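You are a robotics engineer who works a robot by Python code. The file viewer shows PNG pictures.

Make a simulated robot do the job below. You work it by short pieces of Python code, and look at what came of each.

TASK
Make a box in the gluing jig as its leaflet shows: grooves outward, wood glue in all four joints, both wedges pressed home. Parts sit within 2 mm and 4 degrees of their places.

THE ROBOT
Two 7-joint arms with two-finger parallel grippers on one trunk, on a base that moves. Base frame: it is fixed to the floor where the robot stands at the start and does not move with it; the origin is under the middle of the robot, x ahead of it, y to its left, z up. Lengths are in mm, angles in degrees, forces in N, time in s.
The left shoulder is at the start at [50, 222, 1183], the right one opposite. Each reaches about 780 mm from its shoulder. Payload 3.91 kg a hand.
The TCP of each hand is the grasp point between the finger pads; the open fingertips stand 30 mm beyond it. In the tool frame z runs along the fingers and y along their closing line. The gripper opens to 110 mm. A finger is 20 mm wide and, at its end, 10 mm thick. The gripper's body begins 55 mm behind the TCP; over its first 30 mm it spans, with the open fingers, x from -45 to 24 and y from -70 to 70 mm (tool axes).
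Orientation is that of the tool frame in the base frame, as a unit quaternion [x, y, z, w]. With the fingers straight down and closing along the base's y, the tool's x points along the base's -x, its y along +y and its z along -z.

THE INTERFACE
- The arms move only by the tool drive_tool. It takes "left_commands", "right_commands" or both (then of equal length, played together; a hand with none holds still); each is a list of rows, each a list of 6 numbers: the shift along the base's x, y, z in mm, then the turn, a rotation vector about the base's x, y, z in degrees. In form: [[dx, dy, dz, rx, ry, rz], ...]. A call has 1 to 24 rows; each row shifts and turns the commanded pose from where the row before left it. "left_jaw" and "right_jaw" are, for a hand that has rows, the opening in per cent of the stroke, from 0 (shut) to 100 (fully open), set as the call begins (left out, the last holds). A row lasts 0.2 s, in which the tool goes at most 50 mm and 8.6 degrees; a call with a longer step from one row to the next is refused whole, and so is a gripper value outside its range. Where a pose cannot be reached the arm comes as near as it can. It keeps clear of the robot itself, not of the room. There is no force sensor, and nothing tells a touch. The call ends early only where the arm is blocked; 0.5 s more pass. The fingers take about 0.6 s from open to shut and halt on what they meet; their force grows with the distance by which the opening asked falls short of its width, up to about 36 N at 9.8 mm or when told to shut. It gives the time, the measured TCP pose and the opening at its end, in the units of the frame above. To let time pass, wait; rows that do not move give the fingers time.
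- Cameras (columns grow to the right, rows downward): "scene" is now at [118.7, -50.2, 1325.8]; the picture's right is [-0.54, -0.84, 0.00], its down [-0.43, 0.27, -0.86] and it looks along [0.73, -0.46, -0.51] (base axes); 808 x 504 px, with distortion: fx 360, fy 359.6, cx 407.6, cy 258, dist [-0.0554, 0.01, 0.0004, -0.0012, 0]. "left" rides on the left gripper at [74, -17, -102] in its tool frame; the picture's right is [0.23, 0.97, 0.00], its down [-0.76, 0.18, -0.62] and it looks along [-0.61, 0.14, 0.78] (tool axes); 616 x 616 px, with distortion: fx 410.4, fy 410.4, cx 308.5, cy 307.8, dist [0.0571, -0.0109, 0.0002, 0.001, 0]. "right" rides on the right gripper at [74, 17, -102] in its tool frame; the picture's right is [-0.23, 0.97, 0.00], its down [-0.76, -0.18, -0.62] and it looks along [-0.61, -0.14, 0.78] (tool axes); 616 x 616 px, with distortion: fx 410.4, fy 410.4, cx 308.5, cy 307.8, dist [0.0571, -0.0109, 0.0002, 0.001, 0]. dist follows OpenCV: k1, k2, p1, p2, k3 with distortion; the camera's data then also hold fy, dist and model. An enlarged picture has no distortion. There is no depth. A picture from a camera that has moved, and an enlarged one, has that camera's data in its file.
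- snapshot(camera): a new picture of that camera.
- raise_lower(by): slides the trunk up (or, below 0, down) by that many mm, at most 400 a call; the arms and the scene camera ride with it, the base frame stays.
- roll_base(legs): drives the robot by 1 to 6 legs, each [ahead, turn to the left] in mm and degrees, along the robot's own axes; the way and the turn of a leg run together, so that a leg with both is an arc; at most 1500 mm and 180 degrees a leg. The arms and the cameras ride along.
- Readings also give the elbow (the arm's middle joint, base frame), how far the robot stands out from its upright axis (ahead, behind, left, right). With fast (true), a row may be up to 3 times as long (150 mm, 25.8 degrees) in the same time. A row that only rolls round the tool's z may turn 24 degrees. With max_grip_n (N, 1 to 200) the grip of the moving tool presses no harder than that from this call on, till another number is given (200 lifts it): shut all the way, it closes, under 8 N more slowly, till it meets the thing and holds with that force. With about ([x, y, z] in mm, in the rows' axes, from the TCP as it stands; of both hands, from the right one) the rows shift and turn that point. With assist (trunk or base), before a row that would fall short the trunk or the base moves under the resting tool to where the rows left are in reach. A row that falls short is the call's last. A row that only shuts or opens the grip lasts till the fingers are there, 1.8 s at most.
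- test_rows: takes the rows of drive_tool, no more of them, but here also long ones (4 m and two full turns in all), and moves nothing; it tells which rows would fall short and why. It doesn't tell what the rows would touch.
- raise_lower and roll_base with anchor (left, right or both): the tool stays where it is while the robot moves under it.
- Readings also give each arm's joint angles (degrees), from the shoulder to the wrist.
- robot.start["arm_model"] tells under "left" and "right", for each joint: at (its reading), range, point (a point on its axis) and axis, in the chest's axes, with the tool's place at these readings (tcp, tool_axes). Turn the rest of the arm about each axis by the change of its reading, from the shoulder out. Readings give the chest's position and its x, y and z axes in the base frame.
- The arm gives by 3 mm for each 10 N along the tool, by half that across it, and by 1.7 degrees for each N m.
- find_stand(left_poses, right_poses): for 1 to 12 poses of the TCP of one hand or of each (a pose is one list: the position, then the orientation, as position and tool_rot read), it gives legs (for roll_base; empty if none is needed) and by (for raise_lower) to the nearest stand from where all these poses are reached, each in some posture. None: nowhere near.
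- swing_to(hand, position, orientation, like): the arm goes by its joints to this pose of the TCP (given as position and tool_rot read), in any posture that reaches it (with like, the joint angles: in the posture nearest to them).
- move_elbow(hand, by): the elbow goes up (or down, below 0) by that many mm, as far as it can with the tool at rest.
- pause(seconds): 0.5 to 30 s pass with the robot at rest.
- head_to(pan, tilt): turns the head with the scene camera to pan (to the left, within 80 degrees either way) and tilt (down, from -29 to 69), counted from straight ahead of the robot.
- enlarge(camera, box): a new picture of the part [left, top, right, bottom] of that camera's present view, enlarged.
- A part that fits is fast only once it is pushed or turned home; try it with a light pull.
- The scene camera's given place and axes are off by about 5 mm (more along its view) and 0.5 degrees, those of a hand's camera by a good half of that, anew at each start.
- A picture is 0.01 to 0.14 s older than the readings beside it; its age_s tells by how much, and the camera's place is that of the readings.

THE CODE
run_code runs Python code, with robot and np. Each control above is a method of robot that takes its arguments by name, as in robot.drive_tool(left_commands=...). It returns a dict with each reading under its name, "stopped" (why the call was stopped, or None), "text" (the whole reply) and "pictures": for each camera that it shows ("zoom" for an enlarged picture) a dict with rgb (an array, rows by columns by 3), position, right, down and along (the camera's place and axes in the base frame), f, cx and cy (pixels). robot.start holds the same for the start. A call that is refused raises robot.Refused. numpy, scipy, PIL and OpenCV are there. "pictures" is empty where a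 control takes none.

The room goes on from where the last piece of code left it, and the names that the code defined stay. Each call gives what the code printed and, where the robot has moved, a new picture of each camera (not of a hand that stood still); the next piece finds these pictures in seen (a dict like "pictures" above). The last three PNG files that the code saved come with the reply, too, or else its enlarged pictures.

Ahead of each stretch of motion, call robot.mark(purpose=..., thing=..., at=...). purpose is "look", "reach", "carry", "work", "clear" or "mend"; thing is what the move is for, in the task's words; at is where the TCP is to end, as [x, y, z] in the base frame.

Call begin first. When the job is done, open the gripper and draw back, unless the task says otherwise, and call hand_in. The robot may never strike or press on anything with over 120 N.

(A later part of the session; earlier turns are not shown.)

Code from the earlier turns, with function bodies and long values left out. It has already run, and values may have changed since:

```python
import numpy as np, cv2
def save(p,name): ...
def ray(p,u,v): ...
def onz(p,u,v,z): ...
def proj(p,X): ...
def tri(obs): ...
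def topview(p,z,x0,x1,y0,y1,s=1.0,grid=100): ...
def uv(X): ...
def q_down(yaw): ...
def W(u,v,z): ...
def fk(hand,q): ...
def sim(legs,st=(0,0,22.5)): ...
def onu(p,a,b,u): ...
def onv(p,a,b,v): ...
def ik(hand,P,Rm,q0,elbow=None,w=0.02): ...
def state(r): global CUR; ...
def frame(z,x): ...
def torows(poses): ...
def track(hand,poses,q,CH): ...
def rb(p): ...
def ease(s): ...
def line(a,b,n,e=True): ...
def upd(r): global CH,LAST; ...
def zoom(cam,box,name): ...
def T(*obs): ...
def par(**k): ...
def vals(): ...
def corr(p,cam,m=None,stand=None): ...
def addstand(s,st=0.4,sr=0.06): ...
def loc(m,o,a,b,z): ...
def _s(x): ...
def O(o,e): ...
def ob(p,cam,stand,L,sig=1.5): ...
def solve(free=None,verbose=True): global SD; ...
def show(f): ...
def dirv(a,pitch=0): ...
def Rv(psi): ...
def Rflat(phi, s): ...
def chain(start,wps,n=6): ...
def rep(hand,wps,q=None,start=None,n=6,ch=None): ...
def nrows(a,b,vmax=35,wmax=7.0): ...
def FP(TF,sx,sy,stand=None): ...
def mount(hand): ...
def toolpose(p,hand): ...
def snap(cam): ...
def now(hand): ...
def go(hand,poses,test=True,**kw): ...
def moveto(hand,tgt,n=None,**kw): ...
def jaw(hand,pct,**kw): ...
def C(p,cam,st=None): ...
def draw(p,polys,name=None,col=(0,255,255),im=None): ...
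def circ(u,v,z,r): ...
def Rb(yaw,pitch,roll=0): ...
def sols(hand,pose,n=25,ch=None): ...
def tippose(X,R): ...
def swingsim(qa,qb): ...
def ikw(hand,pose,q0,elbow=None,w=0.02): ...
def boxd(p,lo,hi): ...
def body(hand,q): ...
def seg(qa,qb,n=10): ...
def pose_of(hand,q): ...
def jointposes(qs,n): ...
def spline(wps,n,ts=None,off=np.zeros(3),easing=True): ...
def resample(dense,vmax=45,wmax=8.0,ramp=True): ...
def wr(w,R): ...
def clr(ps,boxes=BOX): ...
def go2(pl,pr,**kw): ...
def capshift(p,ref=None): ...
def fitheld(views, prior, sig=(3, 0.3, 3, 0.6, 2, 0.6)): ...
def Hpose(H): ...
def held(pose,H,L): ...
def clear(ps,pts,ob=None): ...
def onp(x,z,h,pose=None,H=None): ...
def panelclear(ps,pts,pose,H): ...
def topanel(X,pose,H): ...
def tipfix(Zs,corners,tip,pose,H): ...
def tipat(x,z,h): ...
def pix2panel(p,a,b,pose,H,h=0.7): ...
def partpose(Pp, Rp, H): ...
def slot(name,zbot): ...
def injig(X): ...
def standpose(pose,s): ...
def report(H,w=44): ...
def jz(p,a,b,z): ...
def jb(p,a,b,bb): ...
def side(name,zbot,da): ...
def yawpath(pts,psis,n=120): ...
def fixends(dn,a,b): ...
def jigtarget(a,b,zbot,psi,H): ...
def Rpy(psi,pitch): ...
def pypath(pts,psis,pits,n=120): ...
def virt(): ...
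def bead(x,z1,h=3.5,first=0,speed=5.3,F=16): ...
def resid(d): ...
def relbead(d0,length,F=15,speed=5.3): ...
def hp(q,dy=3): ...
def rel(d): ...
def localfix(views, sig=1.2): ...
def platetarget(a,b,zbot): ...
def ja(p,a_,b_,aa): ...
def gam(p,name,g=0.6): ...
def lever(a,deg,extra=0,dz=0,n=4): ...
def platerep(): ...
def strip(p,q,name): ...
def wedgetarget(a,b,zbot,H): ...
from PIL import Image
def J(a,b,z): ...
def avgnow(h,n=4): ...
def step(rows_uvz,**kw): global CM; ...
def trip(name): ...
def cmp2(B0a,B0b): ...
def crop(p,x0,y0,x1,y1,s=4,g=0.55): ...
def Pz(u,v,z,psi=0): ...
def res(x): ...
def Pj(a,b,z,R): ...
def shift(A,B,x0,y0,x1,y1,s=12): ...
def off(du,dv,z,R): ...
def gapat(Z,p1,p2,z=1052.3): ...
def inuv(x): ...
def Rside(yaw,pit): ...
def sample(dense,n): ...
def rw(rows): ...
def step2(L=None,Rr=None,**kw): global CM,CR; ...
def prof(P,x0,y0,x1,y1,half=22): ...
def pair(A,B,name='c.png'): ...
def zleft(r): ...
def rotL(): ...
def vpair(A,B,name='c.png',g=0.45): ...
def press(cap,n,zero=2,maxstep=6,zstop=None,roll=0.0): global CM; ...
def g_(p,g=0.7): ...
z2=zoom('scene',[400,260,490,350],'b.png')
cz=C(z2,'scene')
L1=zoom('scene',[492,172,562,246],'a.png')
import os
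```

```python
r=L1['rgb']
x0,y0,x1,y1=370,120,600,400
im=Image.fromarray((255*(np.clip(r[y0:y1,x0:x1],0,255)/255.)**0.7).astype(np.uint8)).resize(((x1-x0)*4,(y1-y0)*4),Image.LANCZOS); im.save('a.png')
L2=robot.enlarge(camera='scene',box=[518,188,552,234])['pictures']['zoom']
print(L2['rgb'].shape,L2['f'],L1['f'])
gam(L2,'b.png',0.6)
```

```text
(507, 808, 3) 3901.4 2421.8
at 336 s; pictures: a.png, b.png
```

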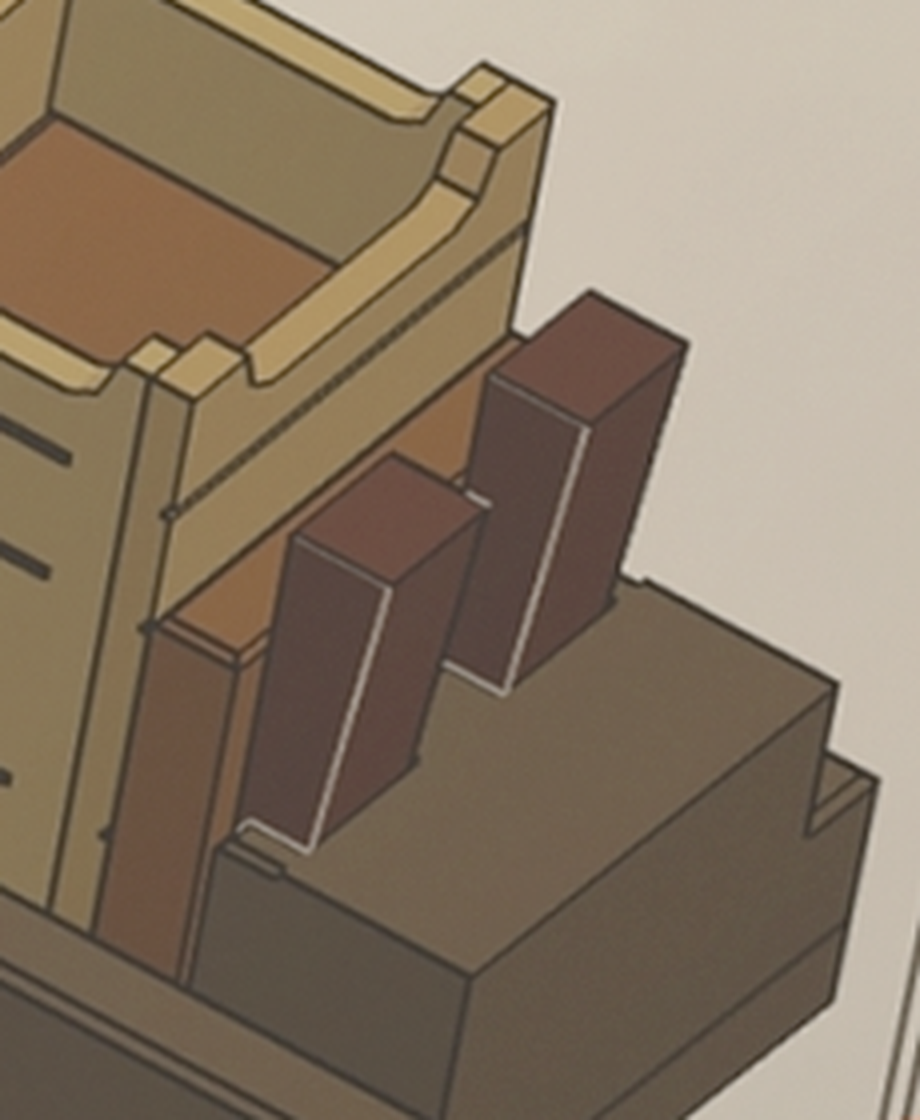

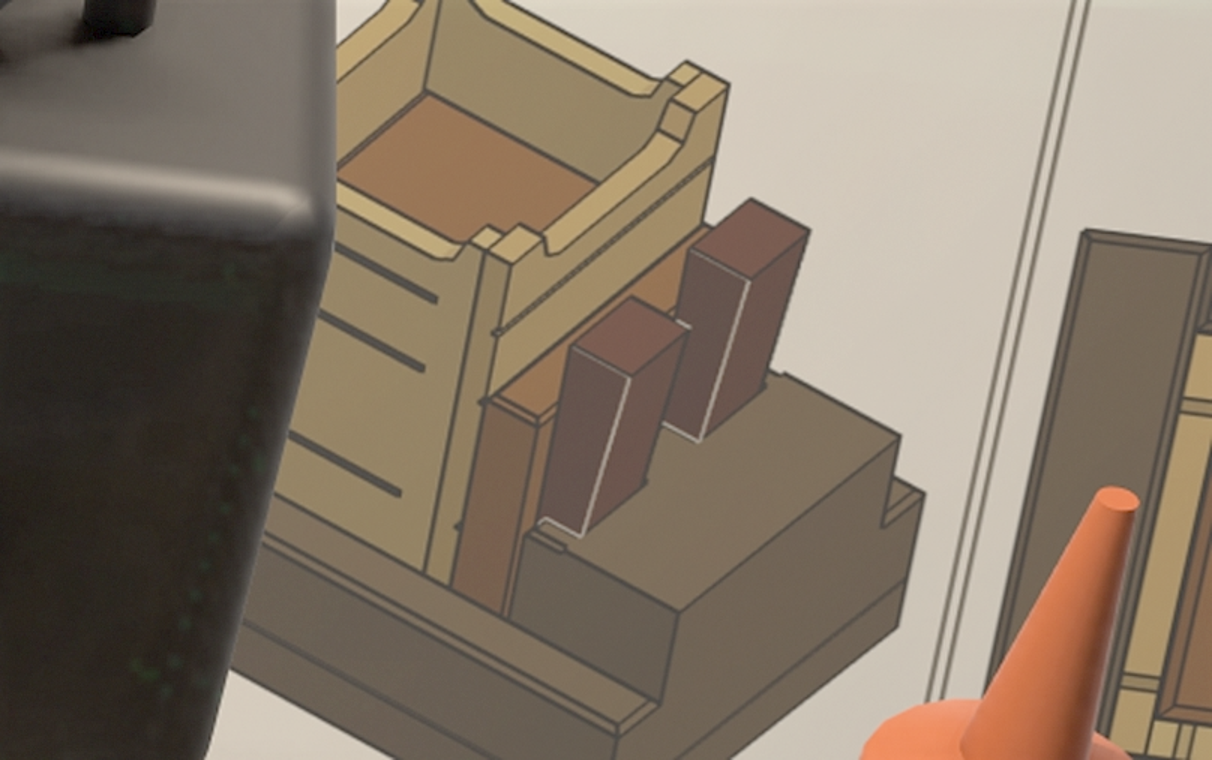

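```python
m=vals()
print({k:(np.round(v,2).tolist() if not isinstance(v,str) else v) for k,v in m.items()})
cz=C(z2,'scene')
for b in (45,46,47):
  print(b,[np.round(jb(cz,c/1.5,r/1.5,b),1).tolist() for c,r in ((388,322),(382,459),(379,583),(380,595),(505,622))])
r=L2['rgb']
def cr(r,x0,y0,x1,y1,s,name):
    im=Image.fromarray((255*(np.clip(r[y0:y1,x0:x1],0,255)/255.)**0.7).astype(np.uint8)).resize(((x1-x0)*s,(y1-y0)*s),Image.BICUBIC); im.save(name)
cr(r,290,140,470,420,4,'a.png')
cr(r,420,30,630,330,4,'c.png')
```

```text
{'scenet0': -1.43, 'scener0': -0.42, 'scenet1': 3.98, 'scener1': 0.49, 'scenet2': 3.01, 'scener2': 0.33, 'leftt0': 2.52, 'leftr0': -0.06, 'leftt1': -2.95, 'leftr1': 0.1, 'leftt2': 2.73, 'leftr2': -0.02, 'rightt0': 0.39, 'rightr0': 0.26, 'rightt1': 3.67, 'rightr1': 0.13, 'rightt2': -0.26, 'rightr2': 0.01, 'J_u': 859.6, 'J_v': -50.43, 'J_yaw': 0.22, 'ca': 35.42, 'cb': 35.55, 'zc': 1008.83, 'af': 69.74, 'afi': 44.09, 'bf': 61.88, 'zf': 970.04, 'ab': -110.05, 'bb': 44.49, 'zb': 971.67, 'zm': 894.35, 'zfl': 919.36, 'ch': 3.06, 'P1_u': 1070.2, 'P1_v': -54.86, 'P1_yaw': 0.49, 'P2_u': 1070.78, 'P2_v': -134.79, 'P2_yaw': 0.42, 'P3_u': 1070.99, 'P3_v': -214.77, 'P3_yaw': 0.3, 'P4_u': 950.9, 'P4_v': -214.95, 'P4_yaw': 0.48, 'ww': 44.07, 'wn': 36.05, 'ht': 3.99, 'zt': 1034.1, 'zs': 1023.04, 'sw': 22.57, 'PL_u': 670.4, 'PL_v': -46.34, 'PL_yaw': -0.02, 'plt': 8.07, 'plw': 43.88, 'plz': 986.65, 's0x': -2.46, 's0y': 0.87, 's0z': 0.2, 's0a': -0.05, 's0b': 0.02, 's0c': 0.01, 's7x': 0.17, 's7y': -0.36, 's7z': -0.19, 's7a': 0.0, 's7b': -0.03, 's7c': 0.03, 'l6x': -0.0, 'l6y': 0.19, 'l6z': -0.31, 'l6a': 0.03, 'l6b': -0.01, 'l6c': -0.01, 'fx': 9.8, 'fo': 1.0, 'fz': 30.43, 'l8x': -0.07, 'l8y': -0.14, 'l8z': -0.22, 'l8a': 0.01, 'l8b': 0.01, 'l8c': -0.04, 's8x': -0.05, 's8y':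 -0.07, 's8z': 0.08, 's8a': -0.02, 's8b': -0.0, 's8c': -0.01, 'r9x': 0.28, 'r9y': -0.02, 'r9z': 0.14, 'r9a': -0.01, 'r9b': -0.03, 'r9c': -0.01, 's9x': -0.13, 's9y': 0.16, 's9z': -0.01, 's9a': 0.02, 's9b': 0.01, 's9c': -0.03, 'B_u': 661.12, 'B_v': -207.29, 'B_yaw': -0.0, 'bz': 1031.12, 'W1_u': 766.84, 'W1_v': -216.34, 'W1_yaw': 0.47, 'W2_u': 827.04, 'W2_v': -216.24, 'W2_yaw': 0.84, 'wa': 9.35, 'wb': 12.05, 'wz': 997.94, 'w1t': 0.07, 'w2t': -0.07, 'l11x': -0.17, 'l11y': 0.25, 'l11z': 0.69, 'l11a': -0.01, 'l11b': 0.04, 'l11c': 0.05, 'bri': 44.41, 'zr': 939.99, 'at': -62.48, 'bt': 11.45, 'bo': 36.57, 'asl': -73.97, 'ztt': 970.15}
45 [[-44.8, 45.0, 1056.5], [-44.7, 45.0, 1033.0], [-44.9, 45.0, 1009.7], [-45.1, 45.0, 1007.4], [-60.3, 45.0, 1006.8]]
46 [[-45.0, 46.0, 1057.7], [-44.9, 46.0, 1034.2], [-45.1, 46.0, 1011.1], [-45.3, 46.0, 1008.8], [-60.4, 46.0, 1008.2]]
47 [[-45.2, 47.0, 1058.8], [-45.1, 47.0, 1035.5], [-45.3, 47.0, 1012.5], [-45.4, 47.0, 1010.2], [-60.5, 47.0, 1009.6]]
at 336 s; pictures: a.png, c.png
```

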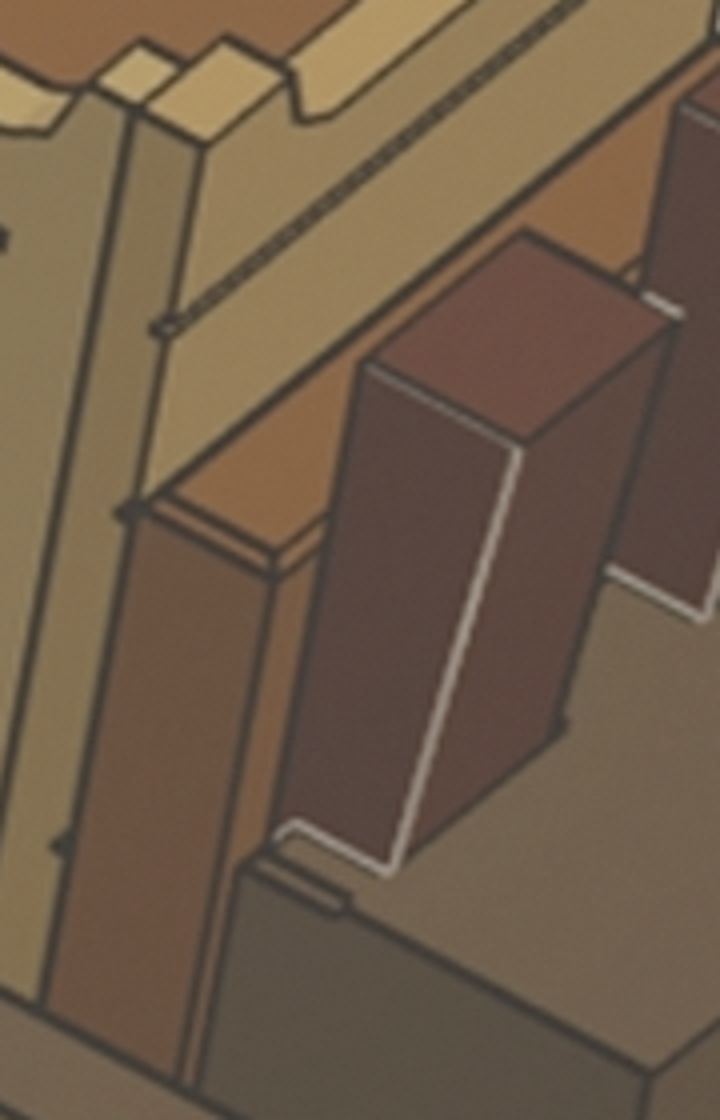

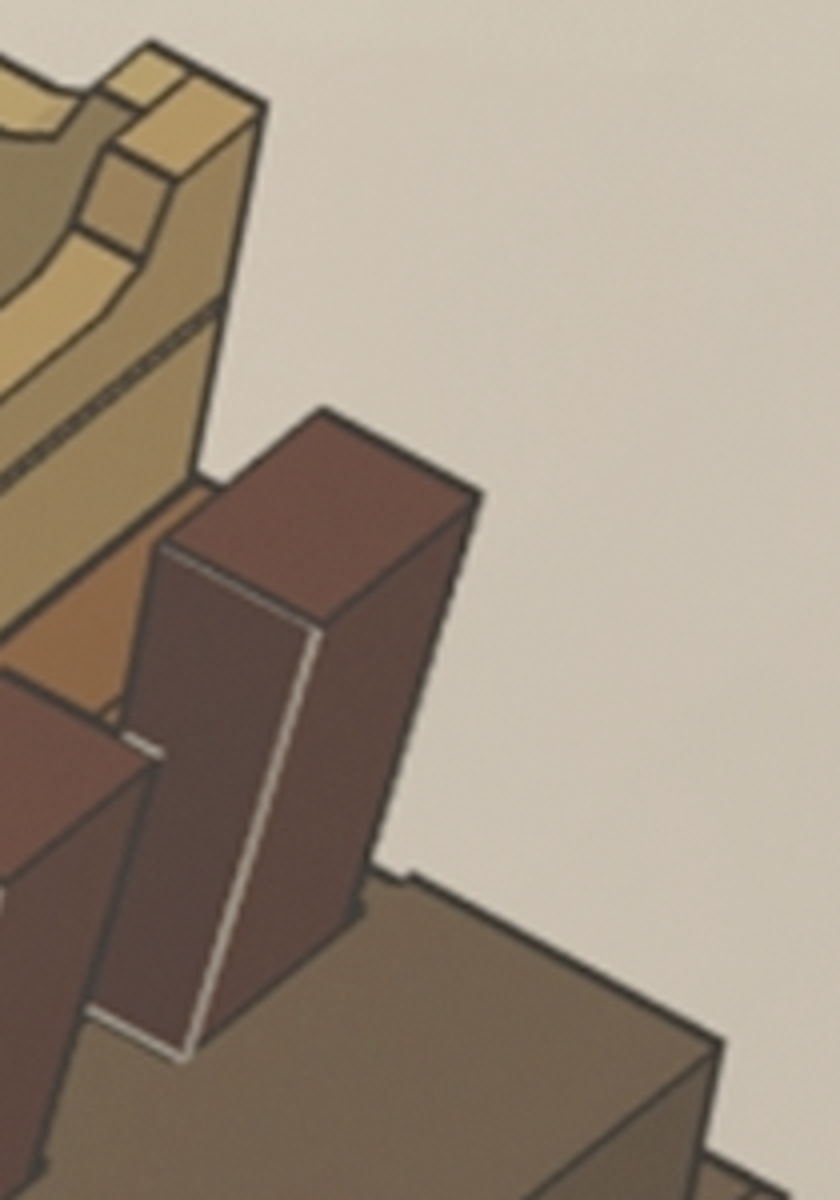

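```python
from scipy.optimize import least_squares
A_=lambda x,y:(290+(x+0.5)/4,140+(y+0.5)/4)
C_=lambda x,y:(420+(x+0.5)/4,30+(y+0.5)/4)
def model(q):
    zw,wt,dg,T,g3=q
    return [((-44,44,T),A_(205,147)),((-36,44,T),A_(140,108)),((-44,44,T-dg),A_(170,328)),((-44,44,T-2*dg),A_(137,510)),((-44,44,g3),A_(68,845)),
     ((-60,36,zw),A_(366,362)),((-60-wt,36,zw),A_(522,447)),((-60,12,zw),A_(522,232)),((-60-wt,12,zw),A_(681,316)),
     ((-110,44.5,971.9),A_(651,1075)),((-74,36.6,971.9),A_(392,875)),
     ((-44,-44,T),C_(265,106)),((-44,-44,T-dg),C_(224,305)),
     ((-60,-12,zw),C_(162,542)),((-60-wt,-12,zw),C_(320,625)),((-60,-36,zw),C_(322,410)),((-60-wt,-36,zw),C_(480,495)),
     ((-110,-44.5,971.9),C_(720,1044)),((-74,-11.45,971.9),C_(188,1058))]
def res(x,Tfix):
    Pm=np.append(x[:11],1).reshape(3,4); q=x[11:]
    out=[]
    for X,px in model(q):
        Xh=np.array([(X[0]+60)/100,X[1]/100,(X[2]-1000)/100,1]); h=Pm@Xh
        out+=list(h[:2]/h[2]-np.array(px))
    out+=list(x[8:11]/0.1)
    out.append((q[3]-Tfix)*5)
    return np.array(out)
for Tfix in (1052.3,1054.3):
    x0=np.array([-200,-160,40,420,-110,140,-200,260,0,0,0,1027,18.7,23.3,1052.3,965.])
    s=least_squares(res,x0,args=(Tfix,))
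    print(np.round(s.x[8:],2),np.round(np.sqrt(np.mean(s.fun**2)),2))
    print(np.round(s.fun[:38].reshape(-1,2),1).tolist())
```

```text
[   0.01    0.01   -0.02 1028.87   18.25   23.34 1052.3   962.75] 0.62
[[0.6, -0.3], [-0.7, 0.4], [0.3, 0.6], [-0.4, 0.8], [0.5, 0.1], [-0.7, -0.4], [0.4, -1.0], [-0.3, -0.0], [0.2, -0.4], [0.7, 0.5], [-0.1, -0.8], [0.8, 0.9], [1.3, -1.9], [-0.7, 0.2], [0.1, 0.1], [-1.1, 0.8], [-0.1, 0.2], [-0.1, 0.3], [-0.7, -0.1]]
[   0.01    0.01   -0.02 1030.29   18.25   23.92 1054.3   962.53] 0.62
[[0.6, -0.3], [-0.7, 0.4], [0.3, 0.6], [-0.4, 0.8], [0.5, 0.1], [-0.7, -0.4], [0.4, -1.0], [-0.3, -0.0], [0.2, -0.4], [0.7, 0.5], [-0.1, -0.8], [0.8, 0.9], [1.3, -1.9], [-0.7, 0.2], [0.1, 0.1], [-1.1, 0.8], [-0.1, 0.2], [-0.1, 0.3], [-0.7, -0.1]]
at 336 s; pictures: none, as the robot has not moved
```

```python
Ws1=zoom('scene',[408,290,468,345],'a.png'); gam(Ws1,'a.png',0.55)
Wr1=zoom('right',[400,130,480,290],'b.png'); gam(Wr1,'b.png',0.55)
Wr2=zoom('right',[285,150,385,300],'c.png'); gam(Wr2,'c.png',0.55)
Wl1=robot.enlarge(camera='left',box=[150,120,490,300])['pictures']['zoom']
```

```text
at 336 s; pictures: a.png, b.png, c.png
```

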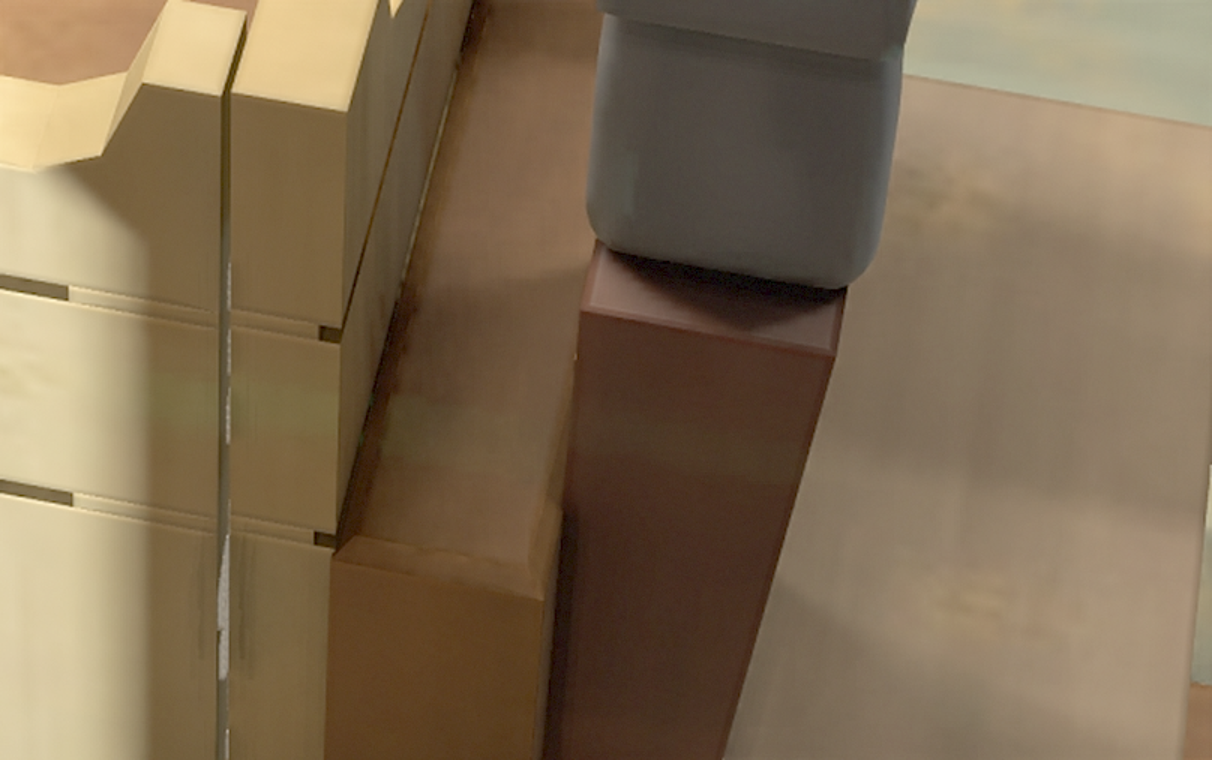

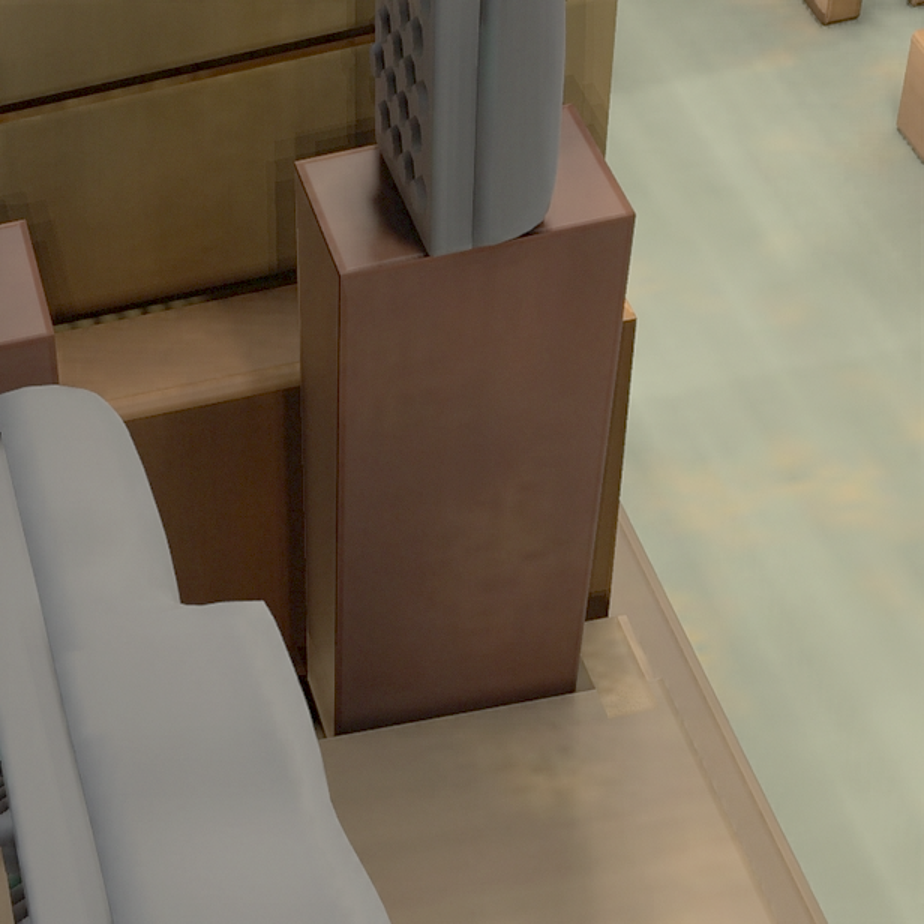

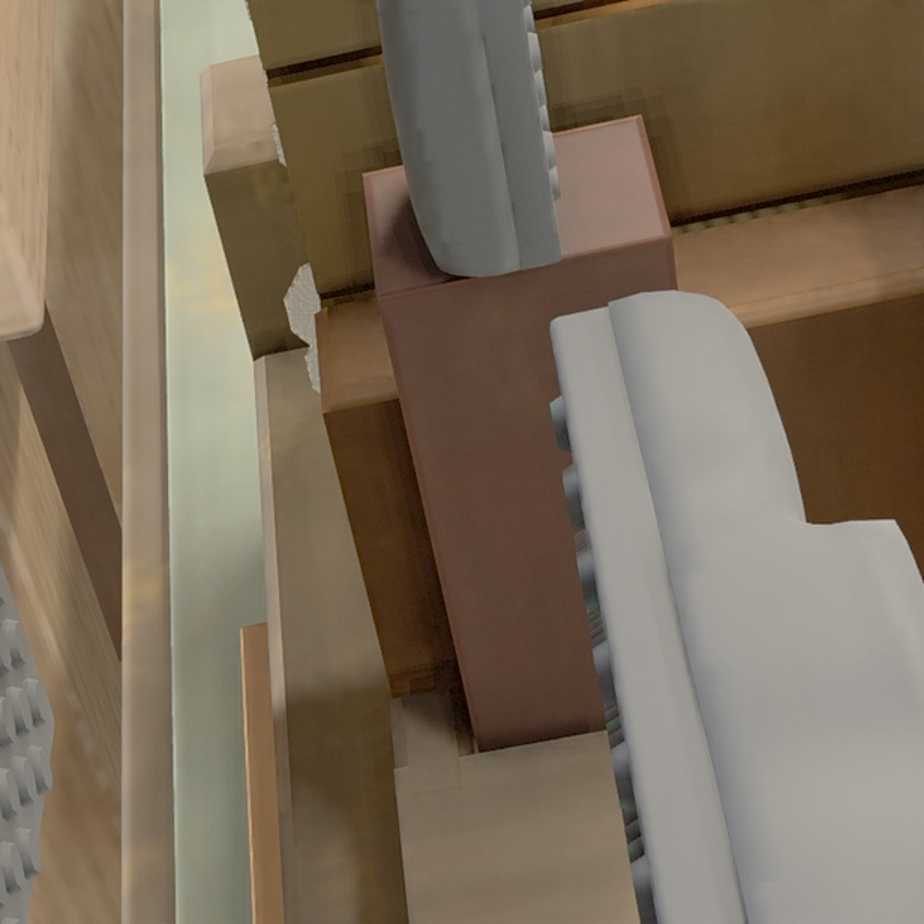

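```python
c1=C(Wr1,'right'); c2=C(Wr2,'right'); cs=C(Ws1,'scene')
def A3(c,x,y,a): return np.round(ja(c,x/1.5,y/1.5,a),1).tolist()
print('W1 top back',A3(c1,343,275,-78.8),A3(c1,635,214,-78.8))
print('W1 top front',A3(c1,297,162,-60.4),A3(c1,568,103,-60.4))
print('W1 base',A3(c1,335,736,-74),A3(c1,575,692,-74))
print('g1',A3(c1,0,108,-44.6),A3(c1,372,35,-44.6))
print('W2 top back',A3(c2,380,297,-78.8),A3(c2,671,238,-78.8))
print('W2 top front',A3(c2,363,174,-60.4),A3(c2,641,115,-60.4))
print('W2 base',A3(c2,478,752,-74),A3(c2,606,732,-74))
print('g1',A3(c2,267,76,-44.6),A3(c2,535,20,-44.6))
def tri2(ca,pa,cb,pb):
    Ms=[];bs=[]
    for c,p in ((ca,pa),(cb,pb)):
        o,d=ray(c,p[0]/1.5,p[1]/1.5)
        d=np.array(d)/np.linalg.norm(d); M=np.eye(3)-np.outer(d,d); Ms.append(M); bs.append(M@np.array(o))
    M=np.vstack(Ms); b=np.hstack(bs); X=np.linalg.lstsq(M,b,rcond=None)[0]
    return np.round(injig(X),1).tolist(), round(float(np.linalg.norm(M@X-b)),2)
print('W2 near back',tri2(c2,(380,297),cs,(835,355)))
print('W2 near front',tri2(c2,(363,174),cs,(582,309)))
print('g1 near',tri2(c2,(267,76),cs,(341,336)))
print('plate near',tri2(c2,(324,414),cs,(542,599)))
```

```text
W1 top back [-78.8, -12.8, 1027.3] [-78.8, -36.8, 1027.2]
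W1 top front [-60.4, -12.8, 1027.5] [-60.4, -36.5, 1027.5]
W1 base [-74.0, -12.3, 969.7] [-74.0, -36.6, 969.6]
g1 [-44.6, 11.7, 1030.2] [-44.6, -23.0, 1029.2]
W2 top back [-78.8, 35.8, 1027.5] [-78.8, 11.9, 1027.3]
W2 top front [-60.4, 36.0, 1027.8] [-60.4, 11.8, 1027.6]
W2 base [-74.0, 36.4, 970.1] [-74.0, 23.6, 969.6]
g1 [-44.6, 43.4, 1030.0] [-44.6, 18.9, 1029.6]
W2 near back ([-79.1, 35.4, 1028.2], 0.82)
W2 near front ([-60.9, 35.6, 1028.5], 0.78)
g1 near ([-44.8, 43.2, 1030.4], 0.5)
plate near ([-60.8, 43.8, 1004.8], 0.97)
at 336 s; pictures: none, as the robot has not moved
```

```python
s=least_squares(res,x0,args=(1052.3,)); Pm=np.append(s.x[:11],1).reshape(3,4)
def lproj(X):
    h=Pm@np.array([(X[0]+60)/100,X[1]/100,(X[2]-1000)/100,1]); return h[:2]/h[2]
def lsolve(px,X0,free):
    def f(y):
        X=list(X0)
        for i,k in enumerate(free): X[k]=y[i]
        return lproj(X)-np.array(px)
    r_=least_squares(f,[X0[k] for k in free]); X=list(X0)
    for i,k in enumerate(free): X[k]=r_.x[i]
    return np.round(X,1).tolist()
print('plate chamfer lower',lsolve(A_(275,577),(-60,44,1004),(0,2)))
print('plate chamfer upper',lsolve(A_(273,552),(-58,42,1006),(0,2)))
print('plate inner upper',lsolve(A_(165,494),(-46,42,1006),(0,2)))
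F_=lambda x,y:(x/1.5,y/1.5)
print('block at rail',lsolve(F_(657,703),(-110,44.5,942),(0,2)))
print('side/front joint at rail',lsolve(F_(425,572),(-36,44,942),(0,2)))
print('front/plate at rail',lsolve(F_(450,586),(-44,44,942),(0,2)))
print('core far corner',lsolve(F_(428,92),(36,-36,1010),(0,2)))
cr(L2['rgb'],300,245,380,305,12,'a.png')
cr(Ws1['rgb'],170,320,400,420,5,'b.png')
Wr3=zoom('right',[300,160,400,240],'c.png'); gam(Wr3,'c.png',0.5)
```

```text
plate chamfer lower [-59.9, 44.0, 1006.6]
plate chamfer upper [-58.0, 42.0, 1007.4]
plate inner upper [-45.6, 42.0, 1007.6]
block at rail [-108.7, 44.5, 940.2]
side/front joint at rail [-36.2, 44.0, 942.6]
front/plate at rail [-44.0, 44.0, 942.3]
core far corner [34.7, -36.0, 1011.9]
at 336 s; pictures: a.png, b.png, c.png
```

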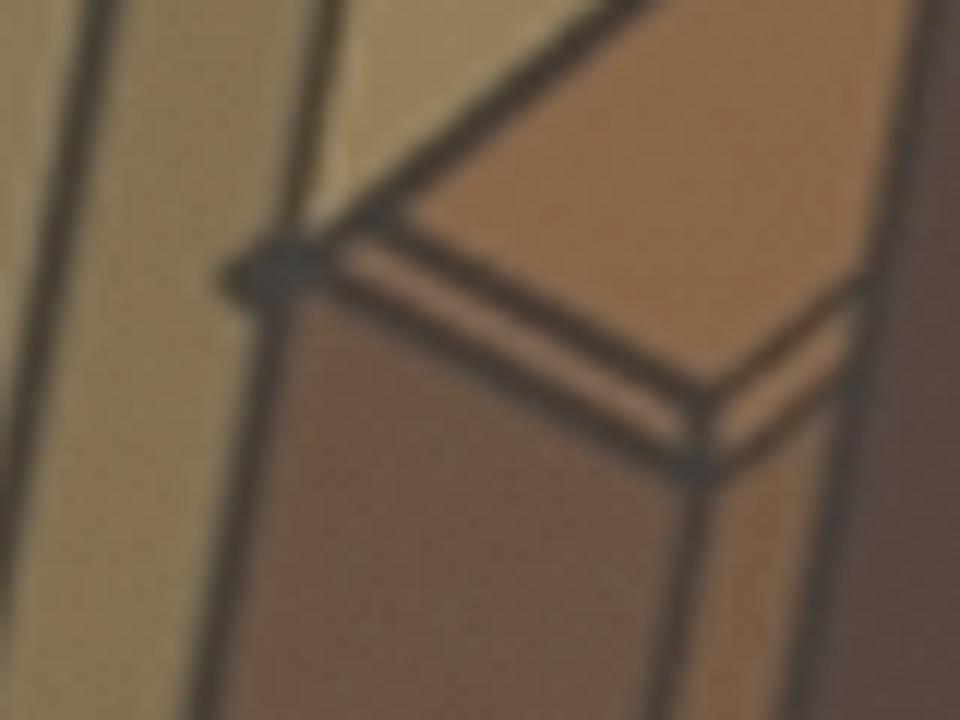

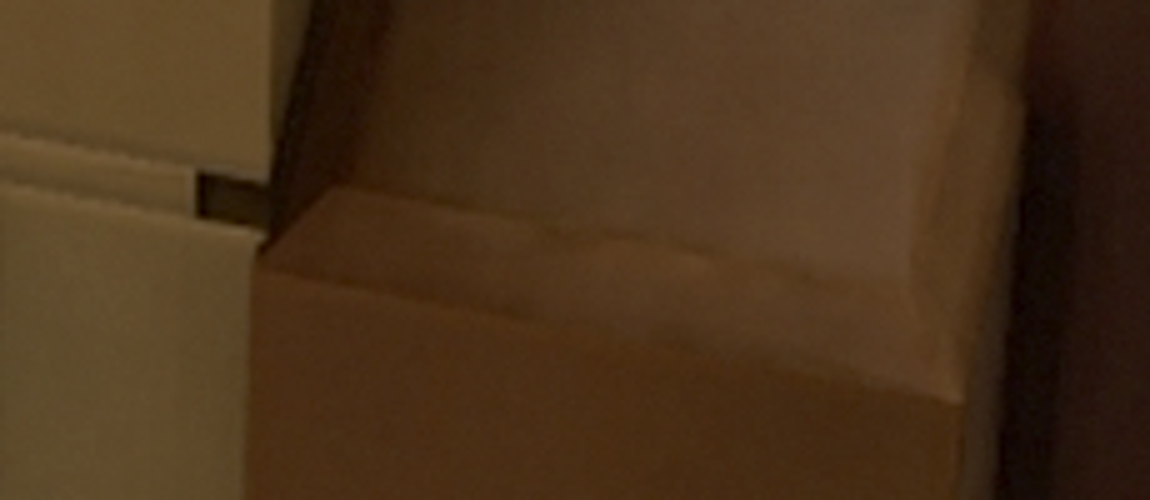

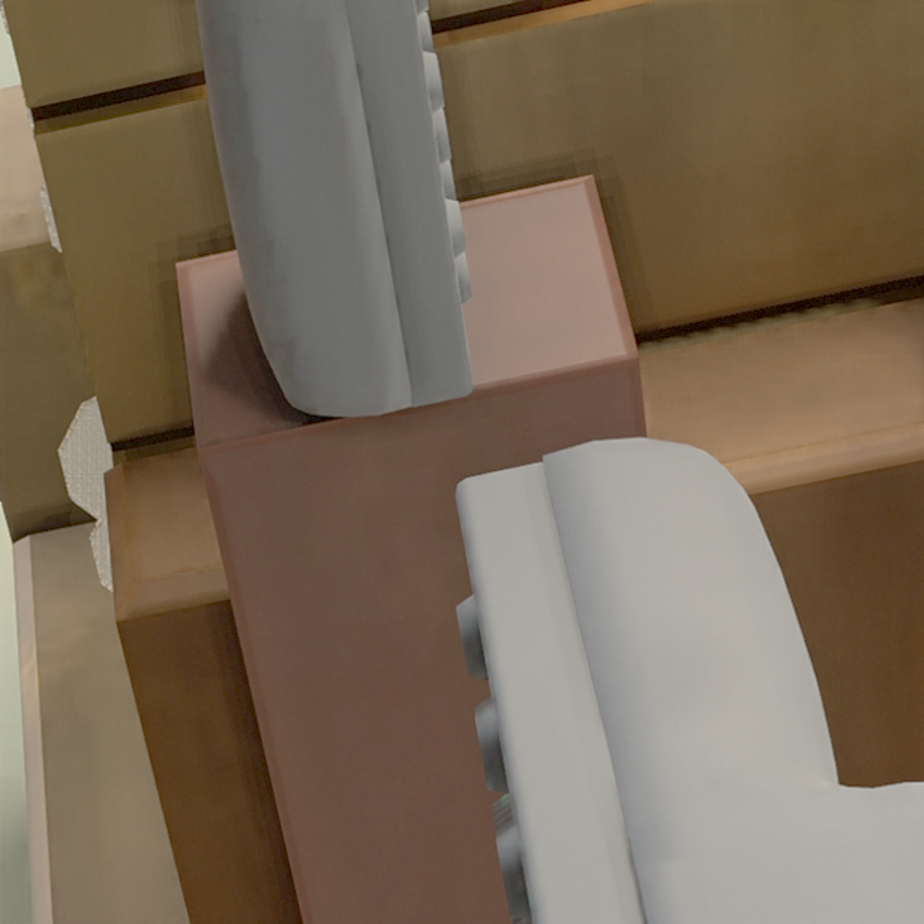

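```python
Sa=zoom('scene',[405,290,495,375],'a.png'); gam(Sa,'a.png',0.5)
Ra=zoom('right',[280,100,400,350],'b.png'); gam(Ra,'b.png',0.5)
Rb=zoom('right',[400,80,520,330],'c.png'); gam(Rb,'c.png',0.5)
```

```text
at 336 s; pictures: a.png, b.png, c.png
```

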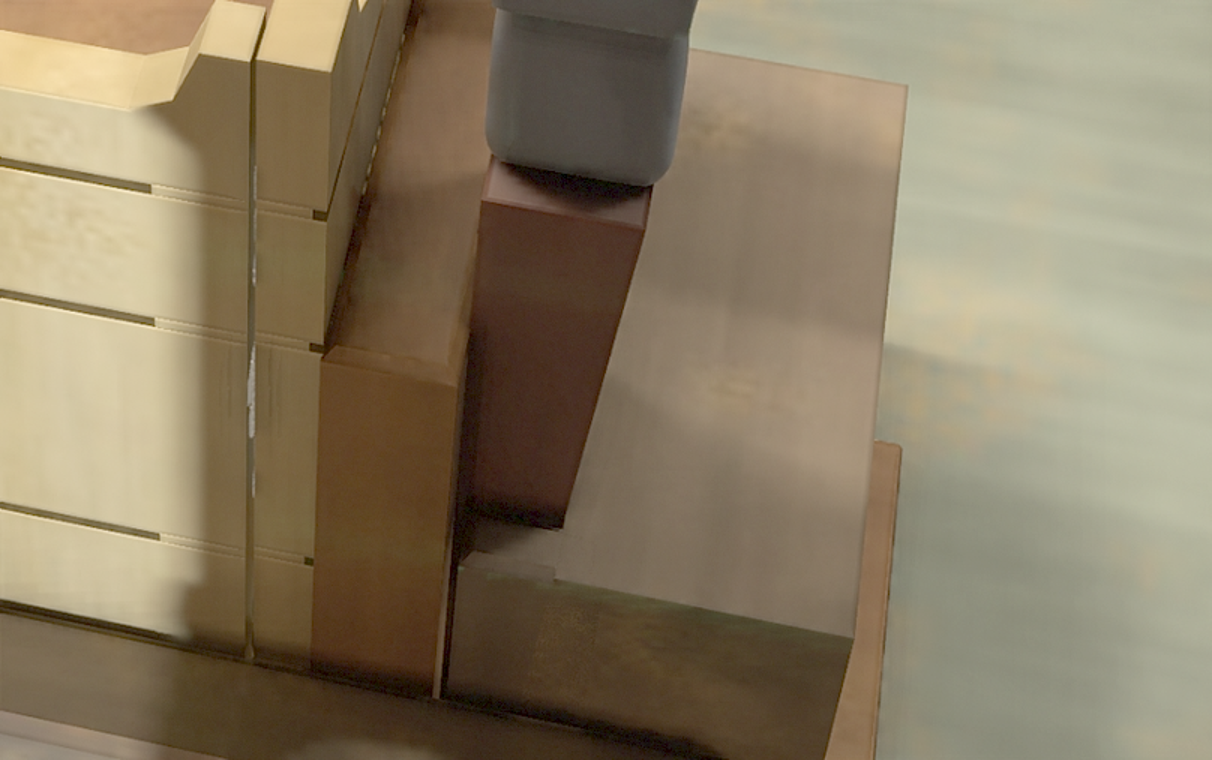

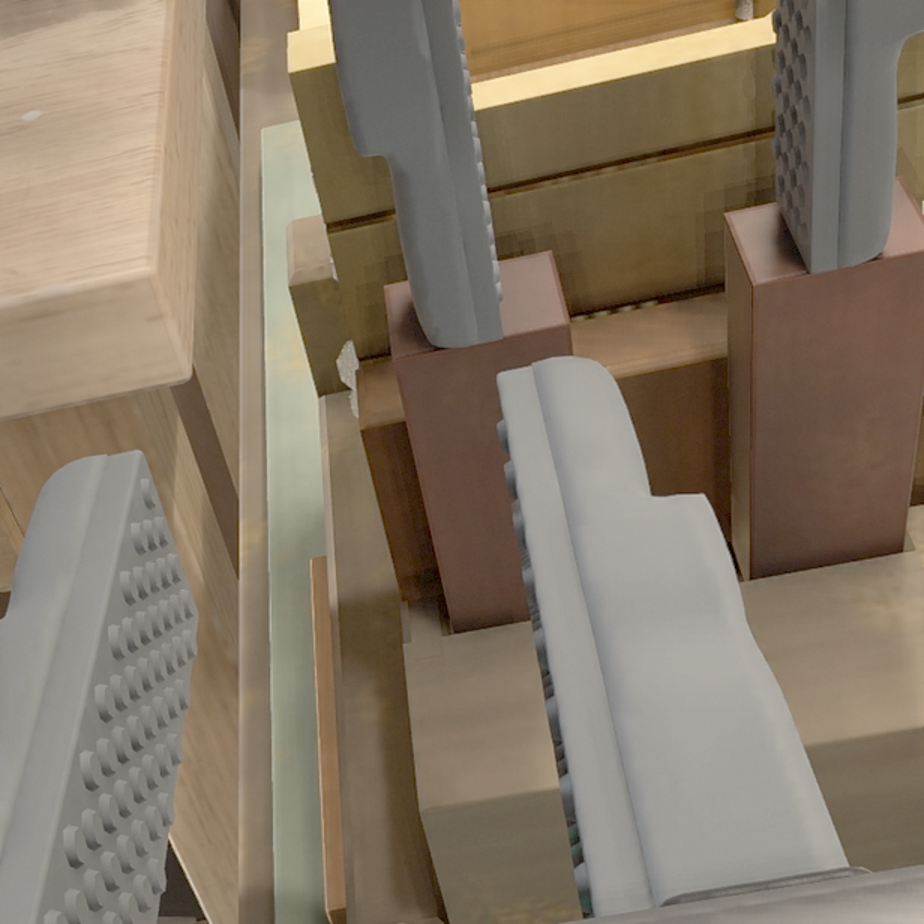

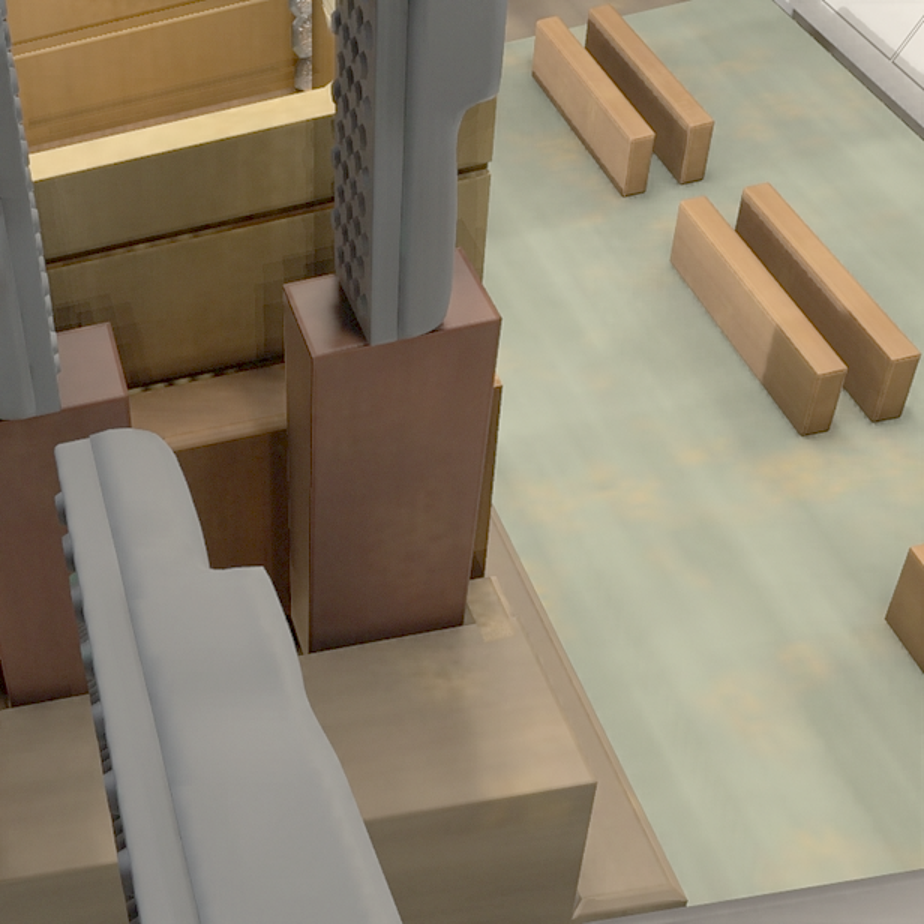

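```python
sa=C(Sa,'scene'); ra=C(Ra,'right'); rb=C(Rb,'right')
for nm,c,p,q in (('block near rear',ra,(421,811),(854,639)),('block far rear',rb,(596,783),(908,86)),
   ('slot near corner',ra,(444,636),(562,530)),('tooth near rear',ra,(404,644),(555,582)),
   ('T outer',ra,(289,73),(331,72)),('T inner',ra,(287,35),(257,60)),('g1',ra,(328,229),(327,216)),('g2',ra,(358,363),(323,349)),
   ('plate chamfer',ra,(361,431),(456,386)),('W2 back',ra,(393,359),(644,230)),('W2 front',ra,(385,286),(482,200))):
    print(nm,tri2(c,p,sa,q))
for nm,x,y,b in (('g3',314,562,43.3),('g2',323,349,43.3),('g1',327,216,43.3),('T',331,72,43.3)):
    print(nm,np.round(jb(sa,x/1.5,y/1.5,b),1))
```

```text
block near rear ([-110.5, 44.2, 970.9], 1.02)
block far rear ([-110.5, -45.3, 970.2], 1.12)
slot near corner ([-74.5, 37.4, 971.2], 1.01)
tooth near rear ([-74.6, 44.4, 970.9], 0.63)
T outer ([-44.6, 43.2, 1054.1], 0.53)
T inner ([-36.6, 43.4, 1055.2], 0.53)
g1 ([-44.8, 42.9, 1030.1], 0.6)
g2 ([-45.0, 43.2, 1006.3], 0.77)
plate chamfer ([-60.7, 43.8, 1004.7], 1.0)
W2 back ([-79.0, 35.6, 1028.3], 0.74)
W2 front ([-60.8, 35.5, 1028.4], 0.66)
g3 [-44.7  43.3 963.8]
g2 [ -44.8   43.3 1007.2]
g1 [ -44.7   43.3 1031.1]
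T [ -44.6   43.3 1054.8]
at 336 s; pictures: none, as the robot has not moved
```

```python
Sb=zoom('scene',[305,270,395,375],'a.png'); gam(Sb,'a.png',0.6)
Sc=zoom('scene',[345,225,445,300],'b.png'); gam(Sc,'b.png',0.6)
Rc=zoom('right',[275,10,475,150],'c.png'); gam(Rc,'c.png',0.7)
```

```text
at 336 s; pictures: a.png, b.png, c.png
```

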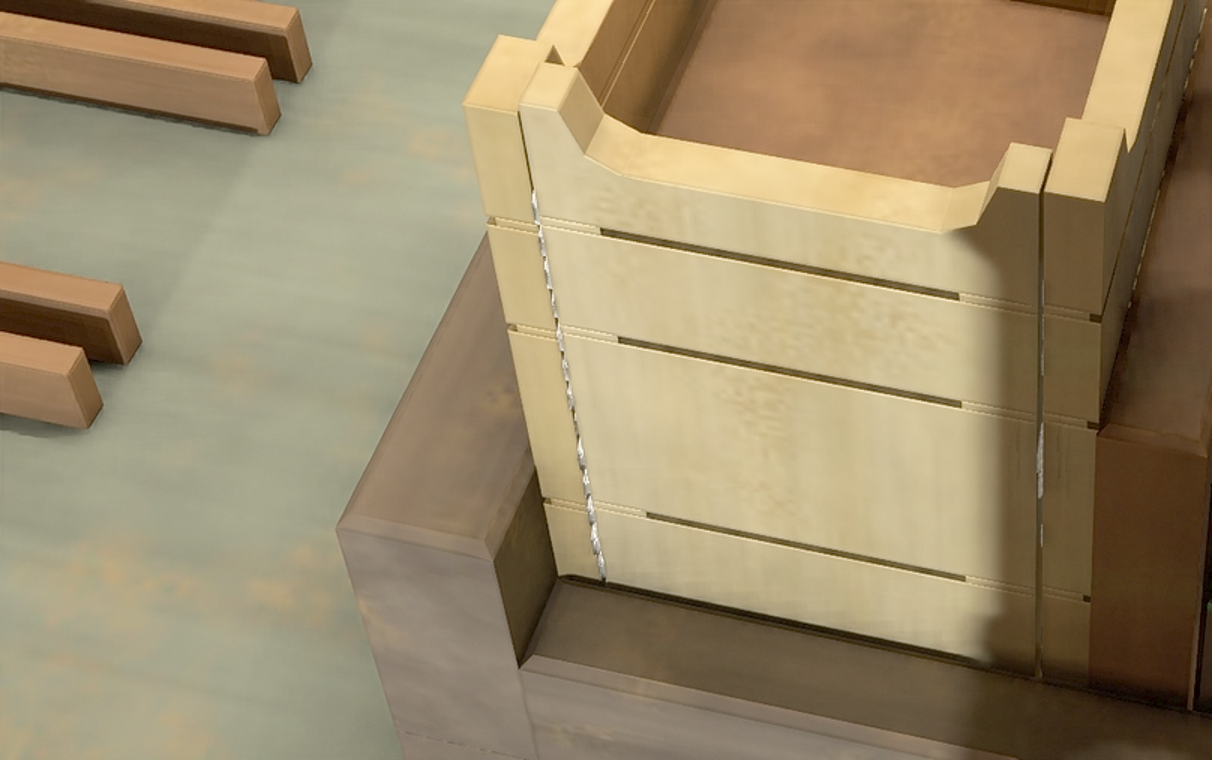

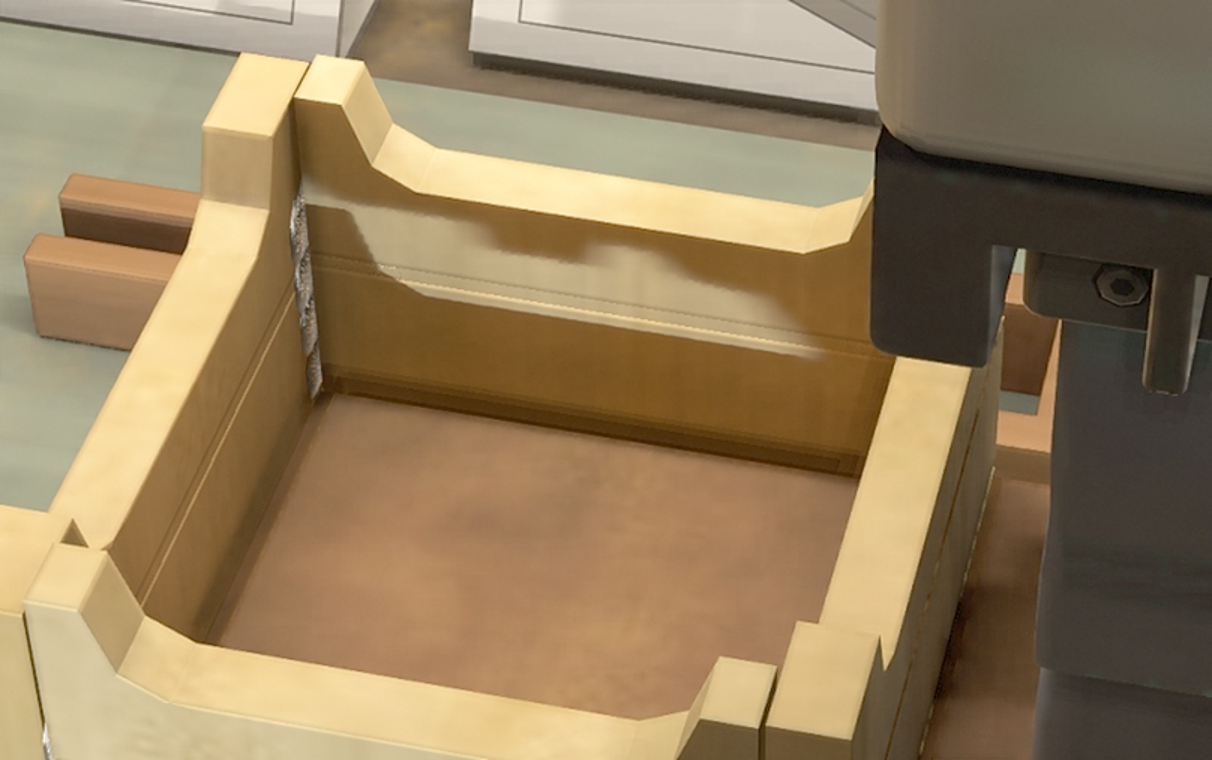

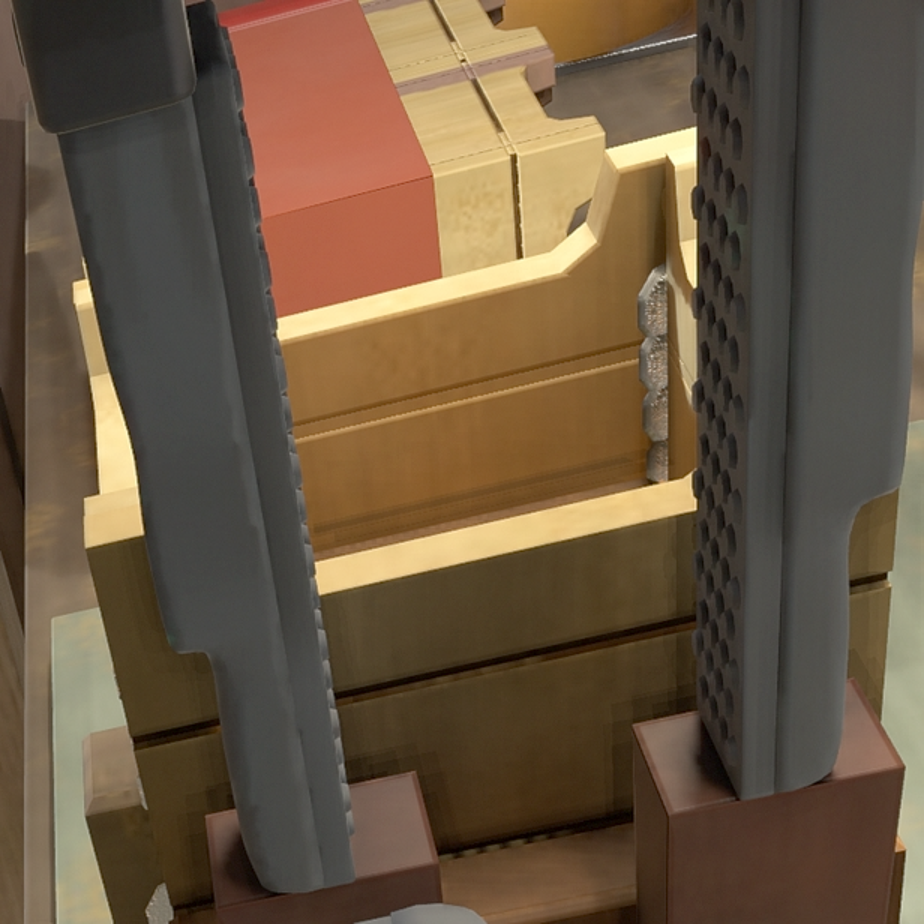

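```python
sb=C(Sb,'scene'); sc=C(Sc,'scene'); rc=C(Rc,'right')
print('back near outer T',tri2(rc,(73,283),sb,(464,106)))
print('back near inner T',tri2(rc,(75,305),sb,(517,113)))
print('front near outer T',tri2(rc,(86,549),sb,(1104,201)))
print('front near inner T',tri2(rc,(84,498),sb,(1044,192)))
print('back far leg, inner-a, inner-b',tri2(rc,(619,170),sc,(272,136)))
print('back far leg, outer-a, inner-b',tri2(rc,(606,150),sc,(203,127)))
print('far side leg inner',tri2(rc,(667,154),sc,(295,97)))
print('fence near inner chamfer',tri2(rc,(86,816),sb,(494,559)))
print('fence near inner chamfer',tri2(c2,(205,176),sb,(494,559)))
print('rail/fence corner',tri2(c2,(255,361),sb,(519,667)))
print('g1 far front', A3(rc,888,578,-44.7), 'g1 near front',A3(rc,134,743,-44.7))
for nm,x,y in (('g1',488,220),('g2',508,327),('g3',543,501),('T',464,106)):
    print('back',nm,np.round(jb(sb,x/1.5,y/1.5,43.5),1))
for nm,x,y in (('g1',1102,319),('g2',1098,425),('g3',1091,599),('T',1104,201)):
    print('front',nm,np.round(jb(sb,x/1.5,y/1.5,43.5),1))
```

```text
back near outer T ([43.6, 43.8, 1052.0], 0.05)
back near inner T ([36.1, 43.6, 1051.8], 0.31)
front near outer T ([-44.5, 43.1, 1054.0], 0.64)
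front near inner T ([-36.5, 43.3, 1055.3], 0.71)
back far leg, inner-a, inner-b ([36.2, -31.7, 1051.3], 0.14)
back far leg, outer-a, inner-b ([44.1, -31.5, 1051.4], 0.04)
far side leg inner ([35.6, -38.0, 1052.0], 0.2)
fence near inner chamfer ([43.9, 61.6, 970.0], 0.72)
fence near inner chamfer ([43.9, 61.5, 969.9], 0.84)
rail/fence corner ([43.9, 61.6, 940.0], 0.78)
g1 far front [-44.7, -44.9, 1029.4] g1 near front [-44.7, 43.3, 1029.8]
back g1 [  43.7   43.5 1028.3]
back g2 [  44.1   43.5 1004.3]
back g3 [ 44.2  43.5 960.6]
back T [  43.8   43.5 1051.6]
front g1 [ -44.8   43.5 1031.3]
front g2 [ -44.8   43.5 1007.8]
front g3 [-44.7  43.5 964.2]
front T [ -44.5   43.5 1055.1]
at 336 s; pictures: none, as the robot has not moved
```

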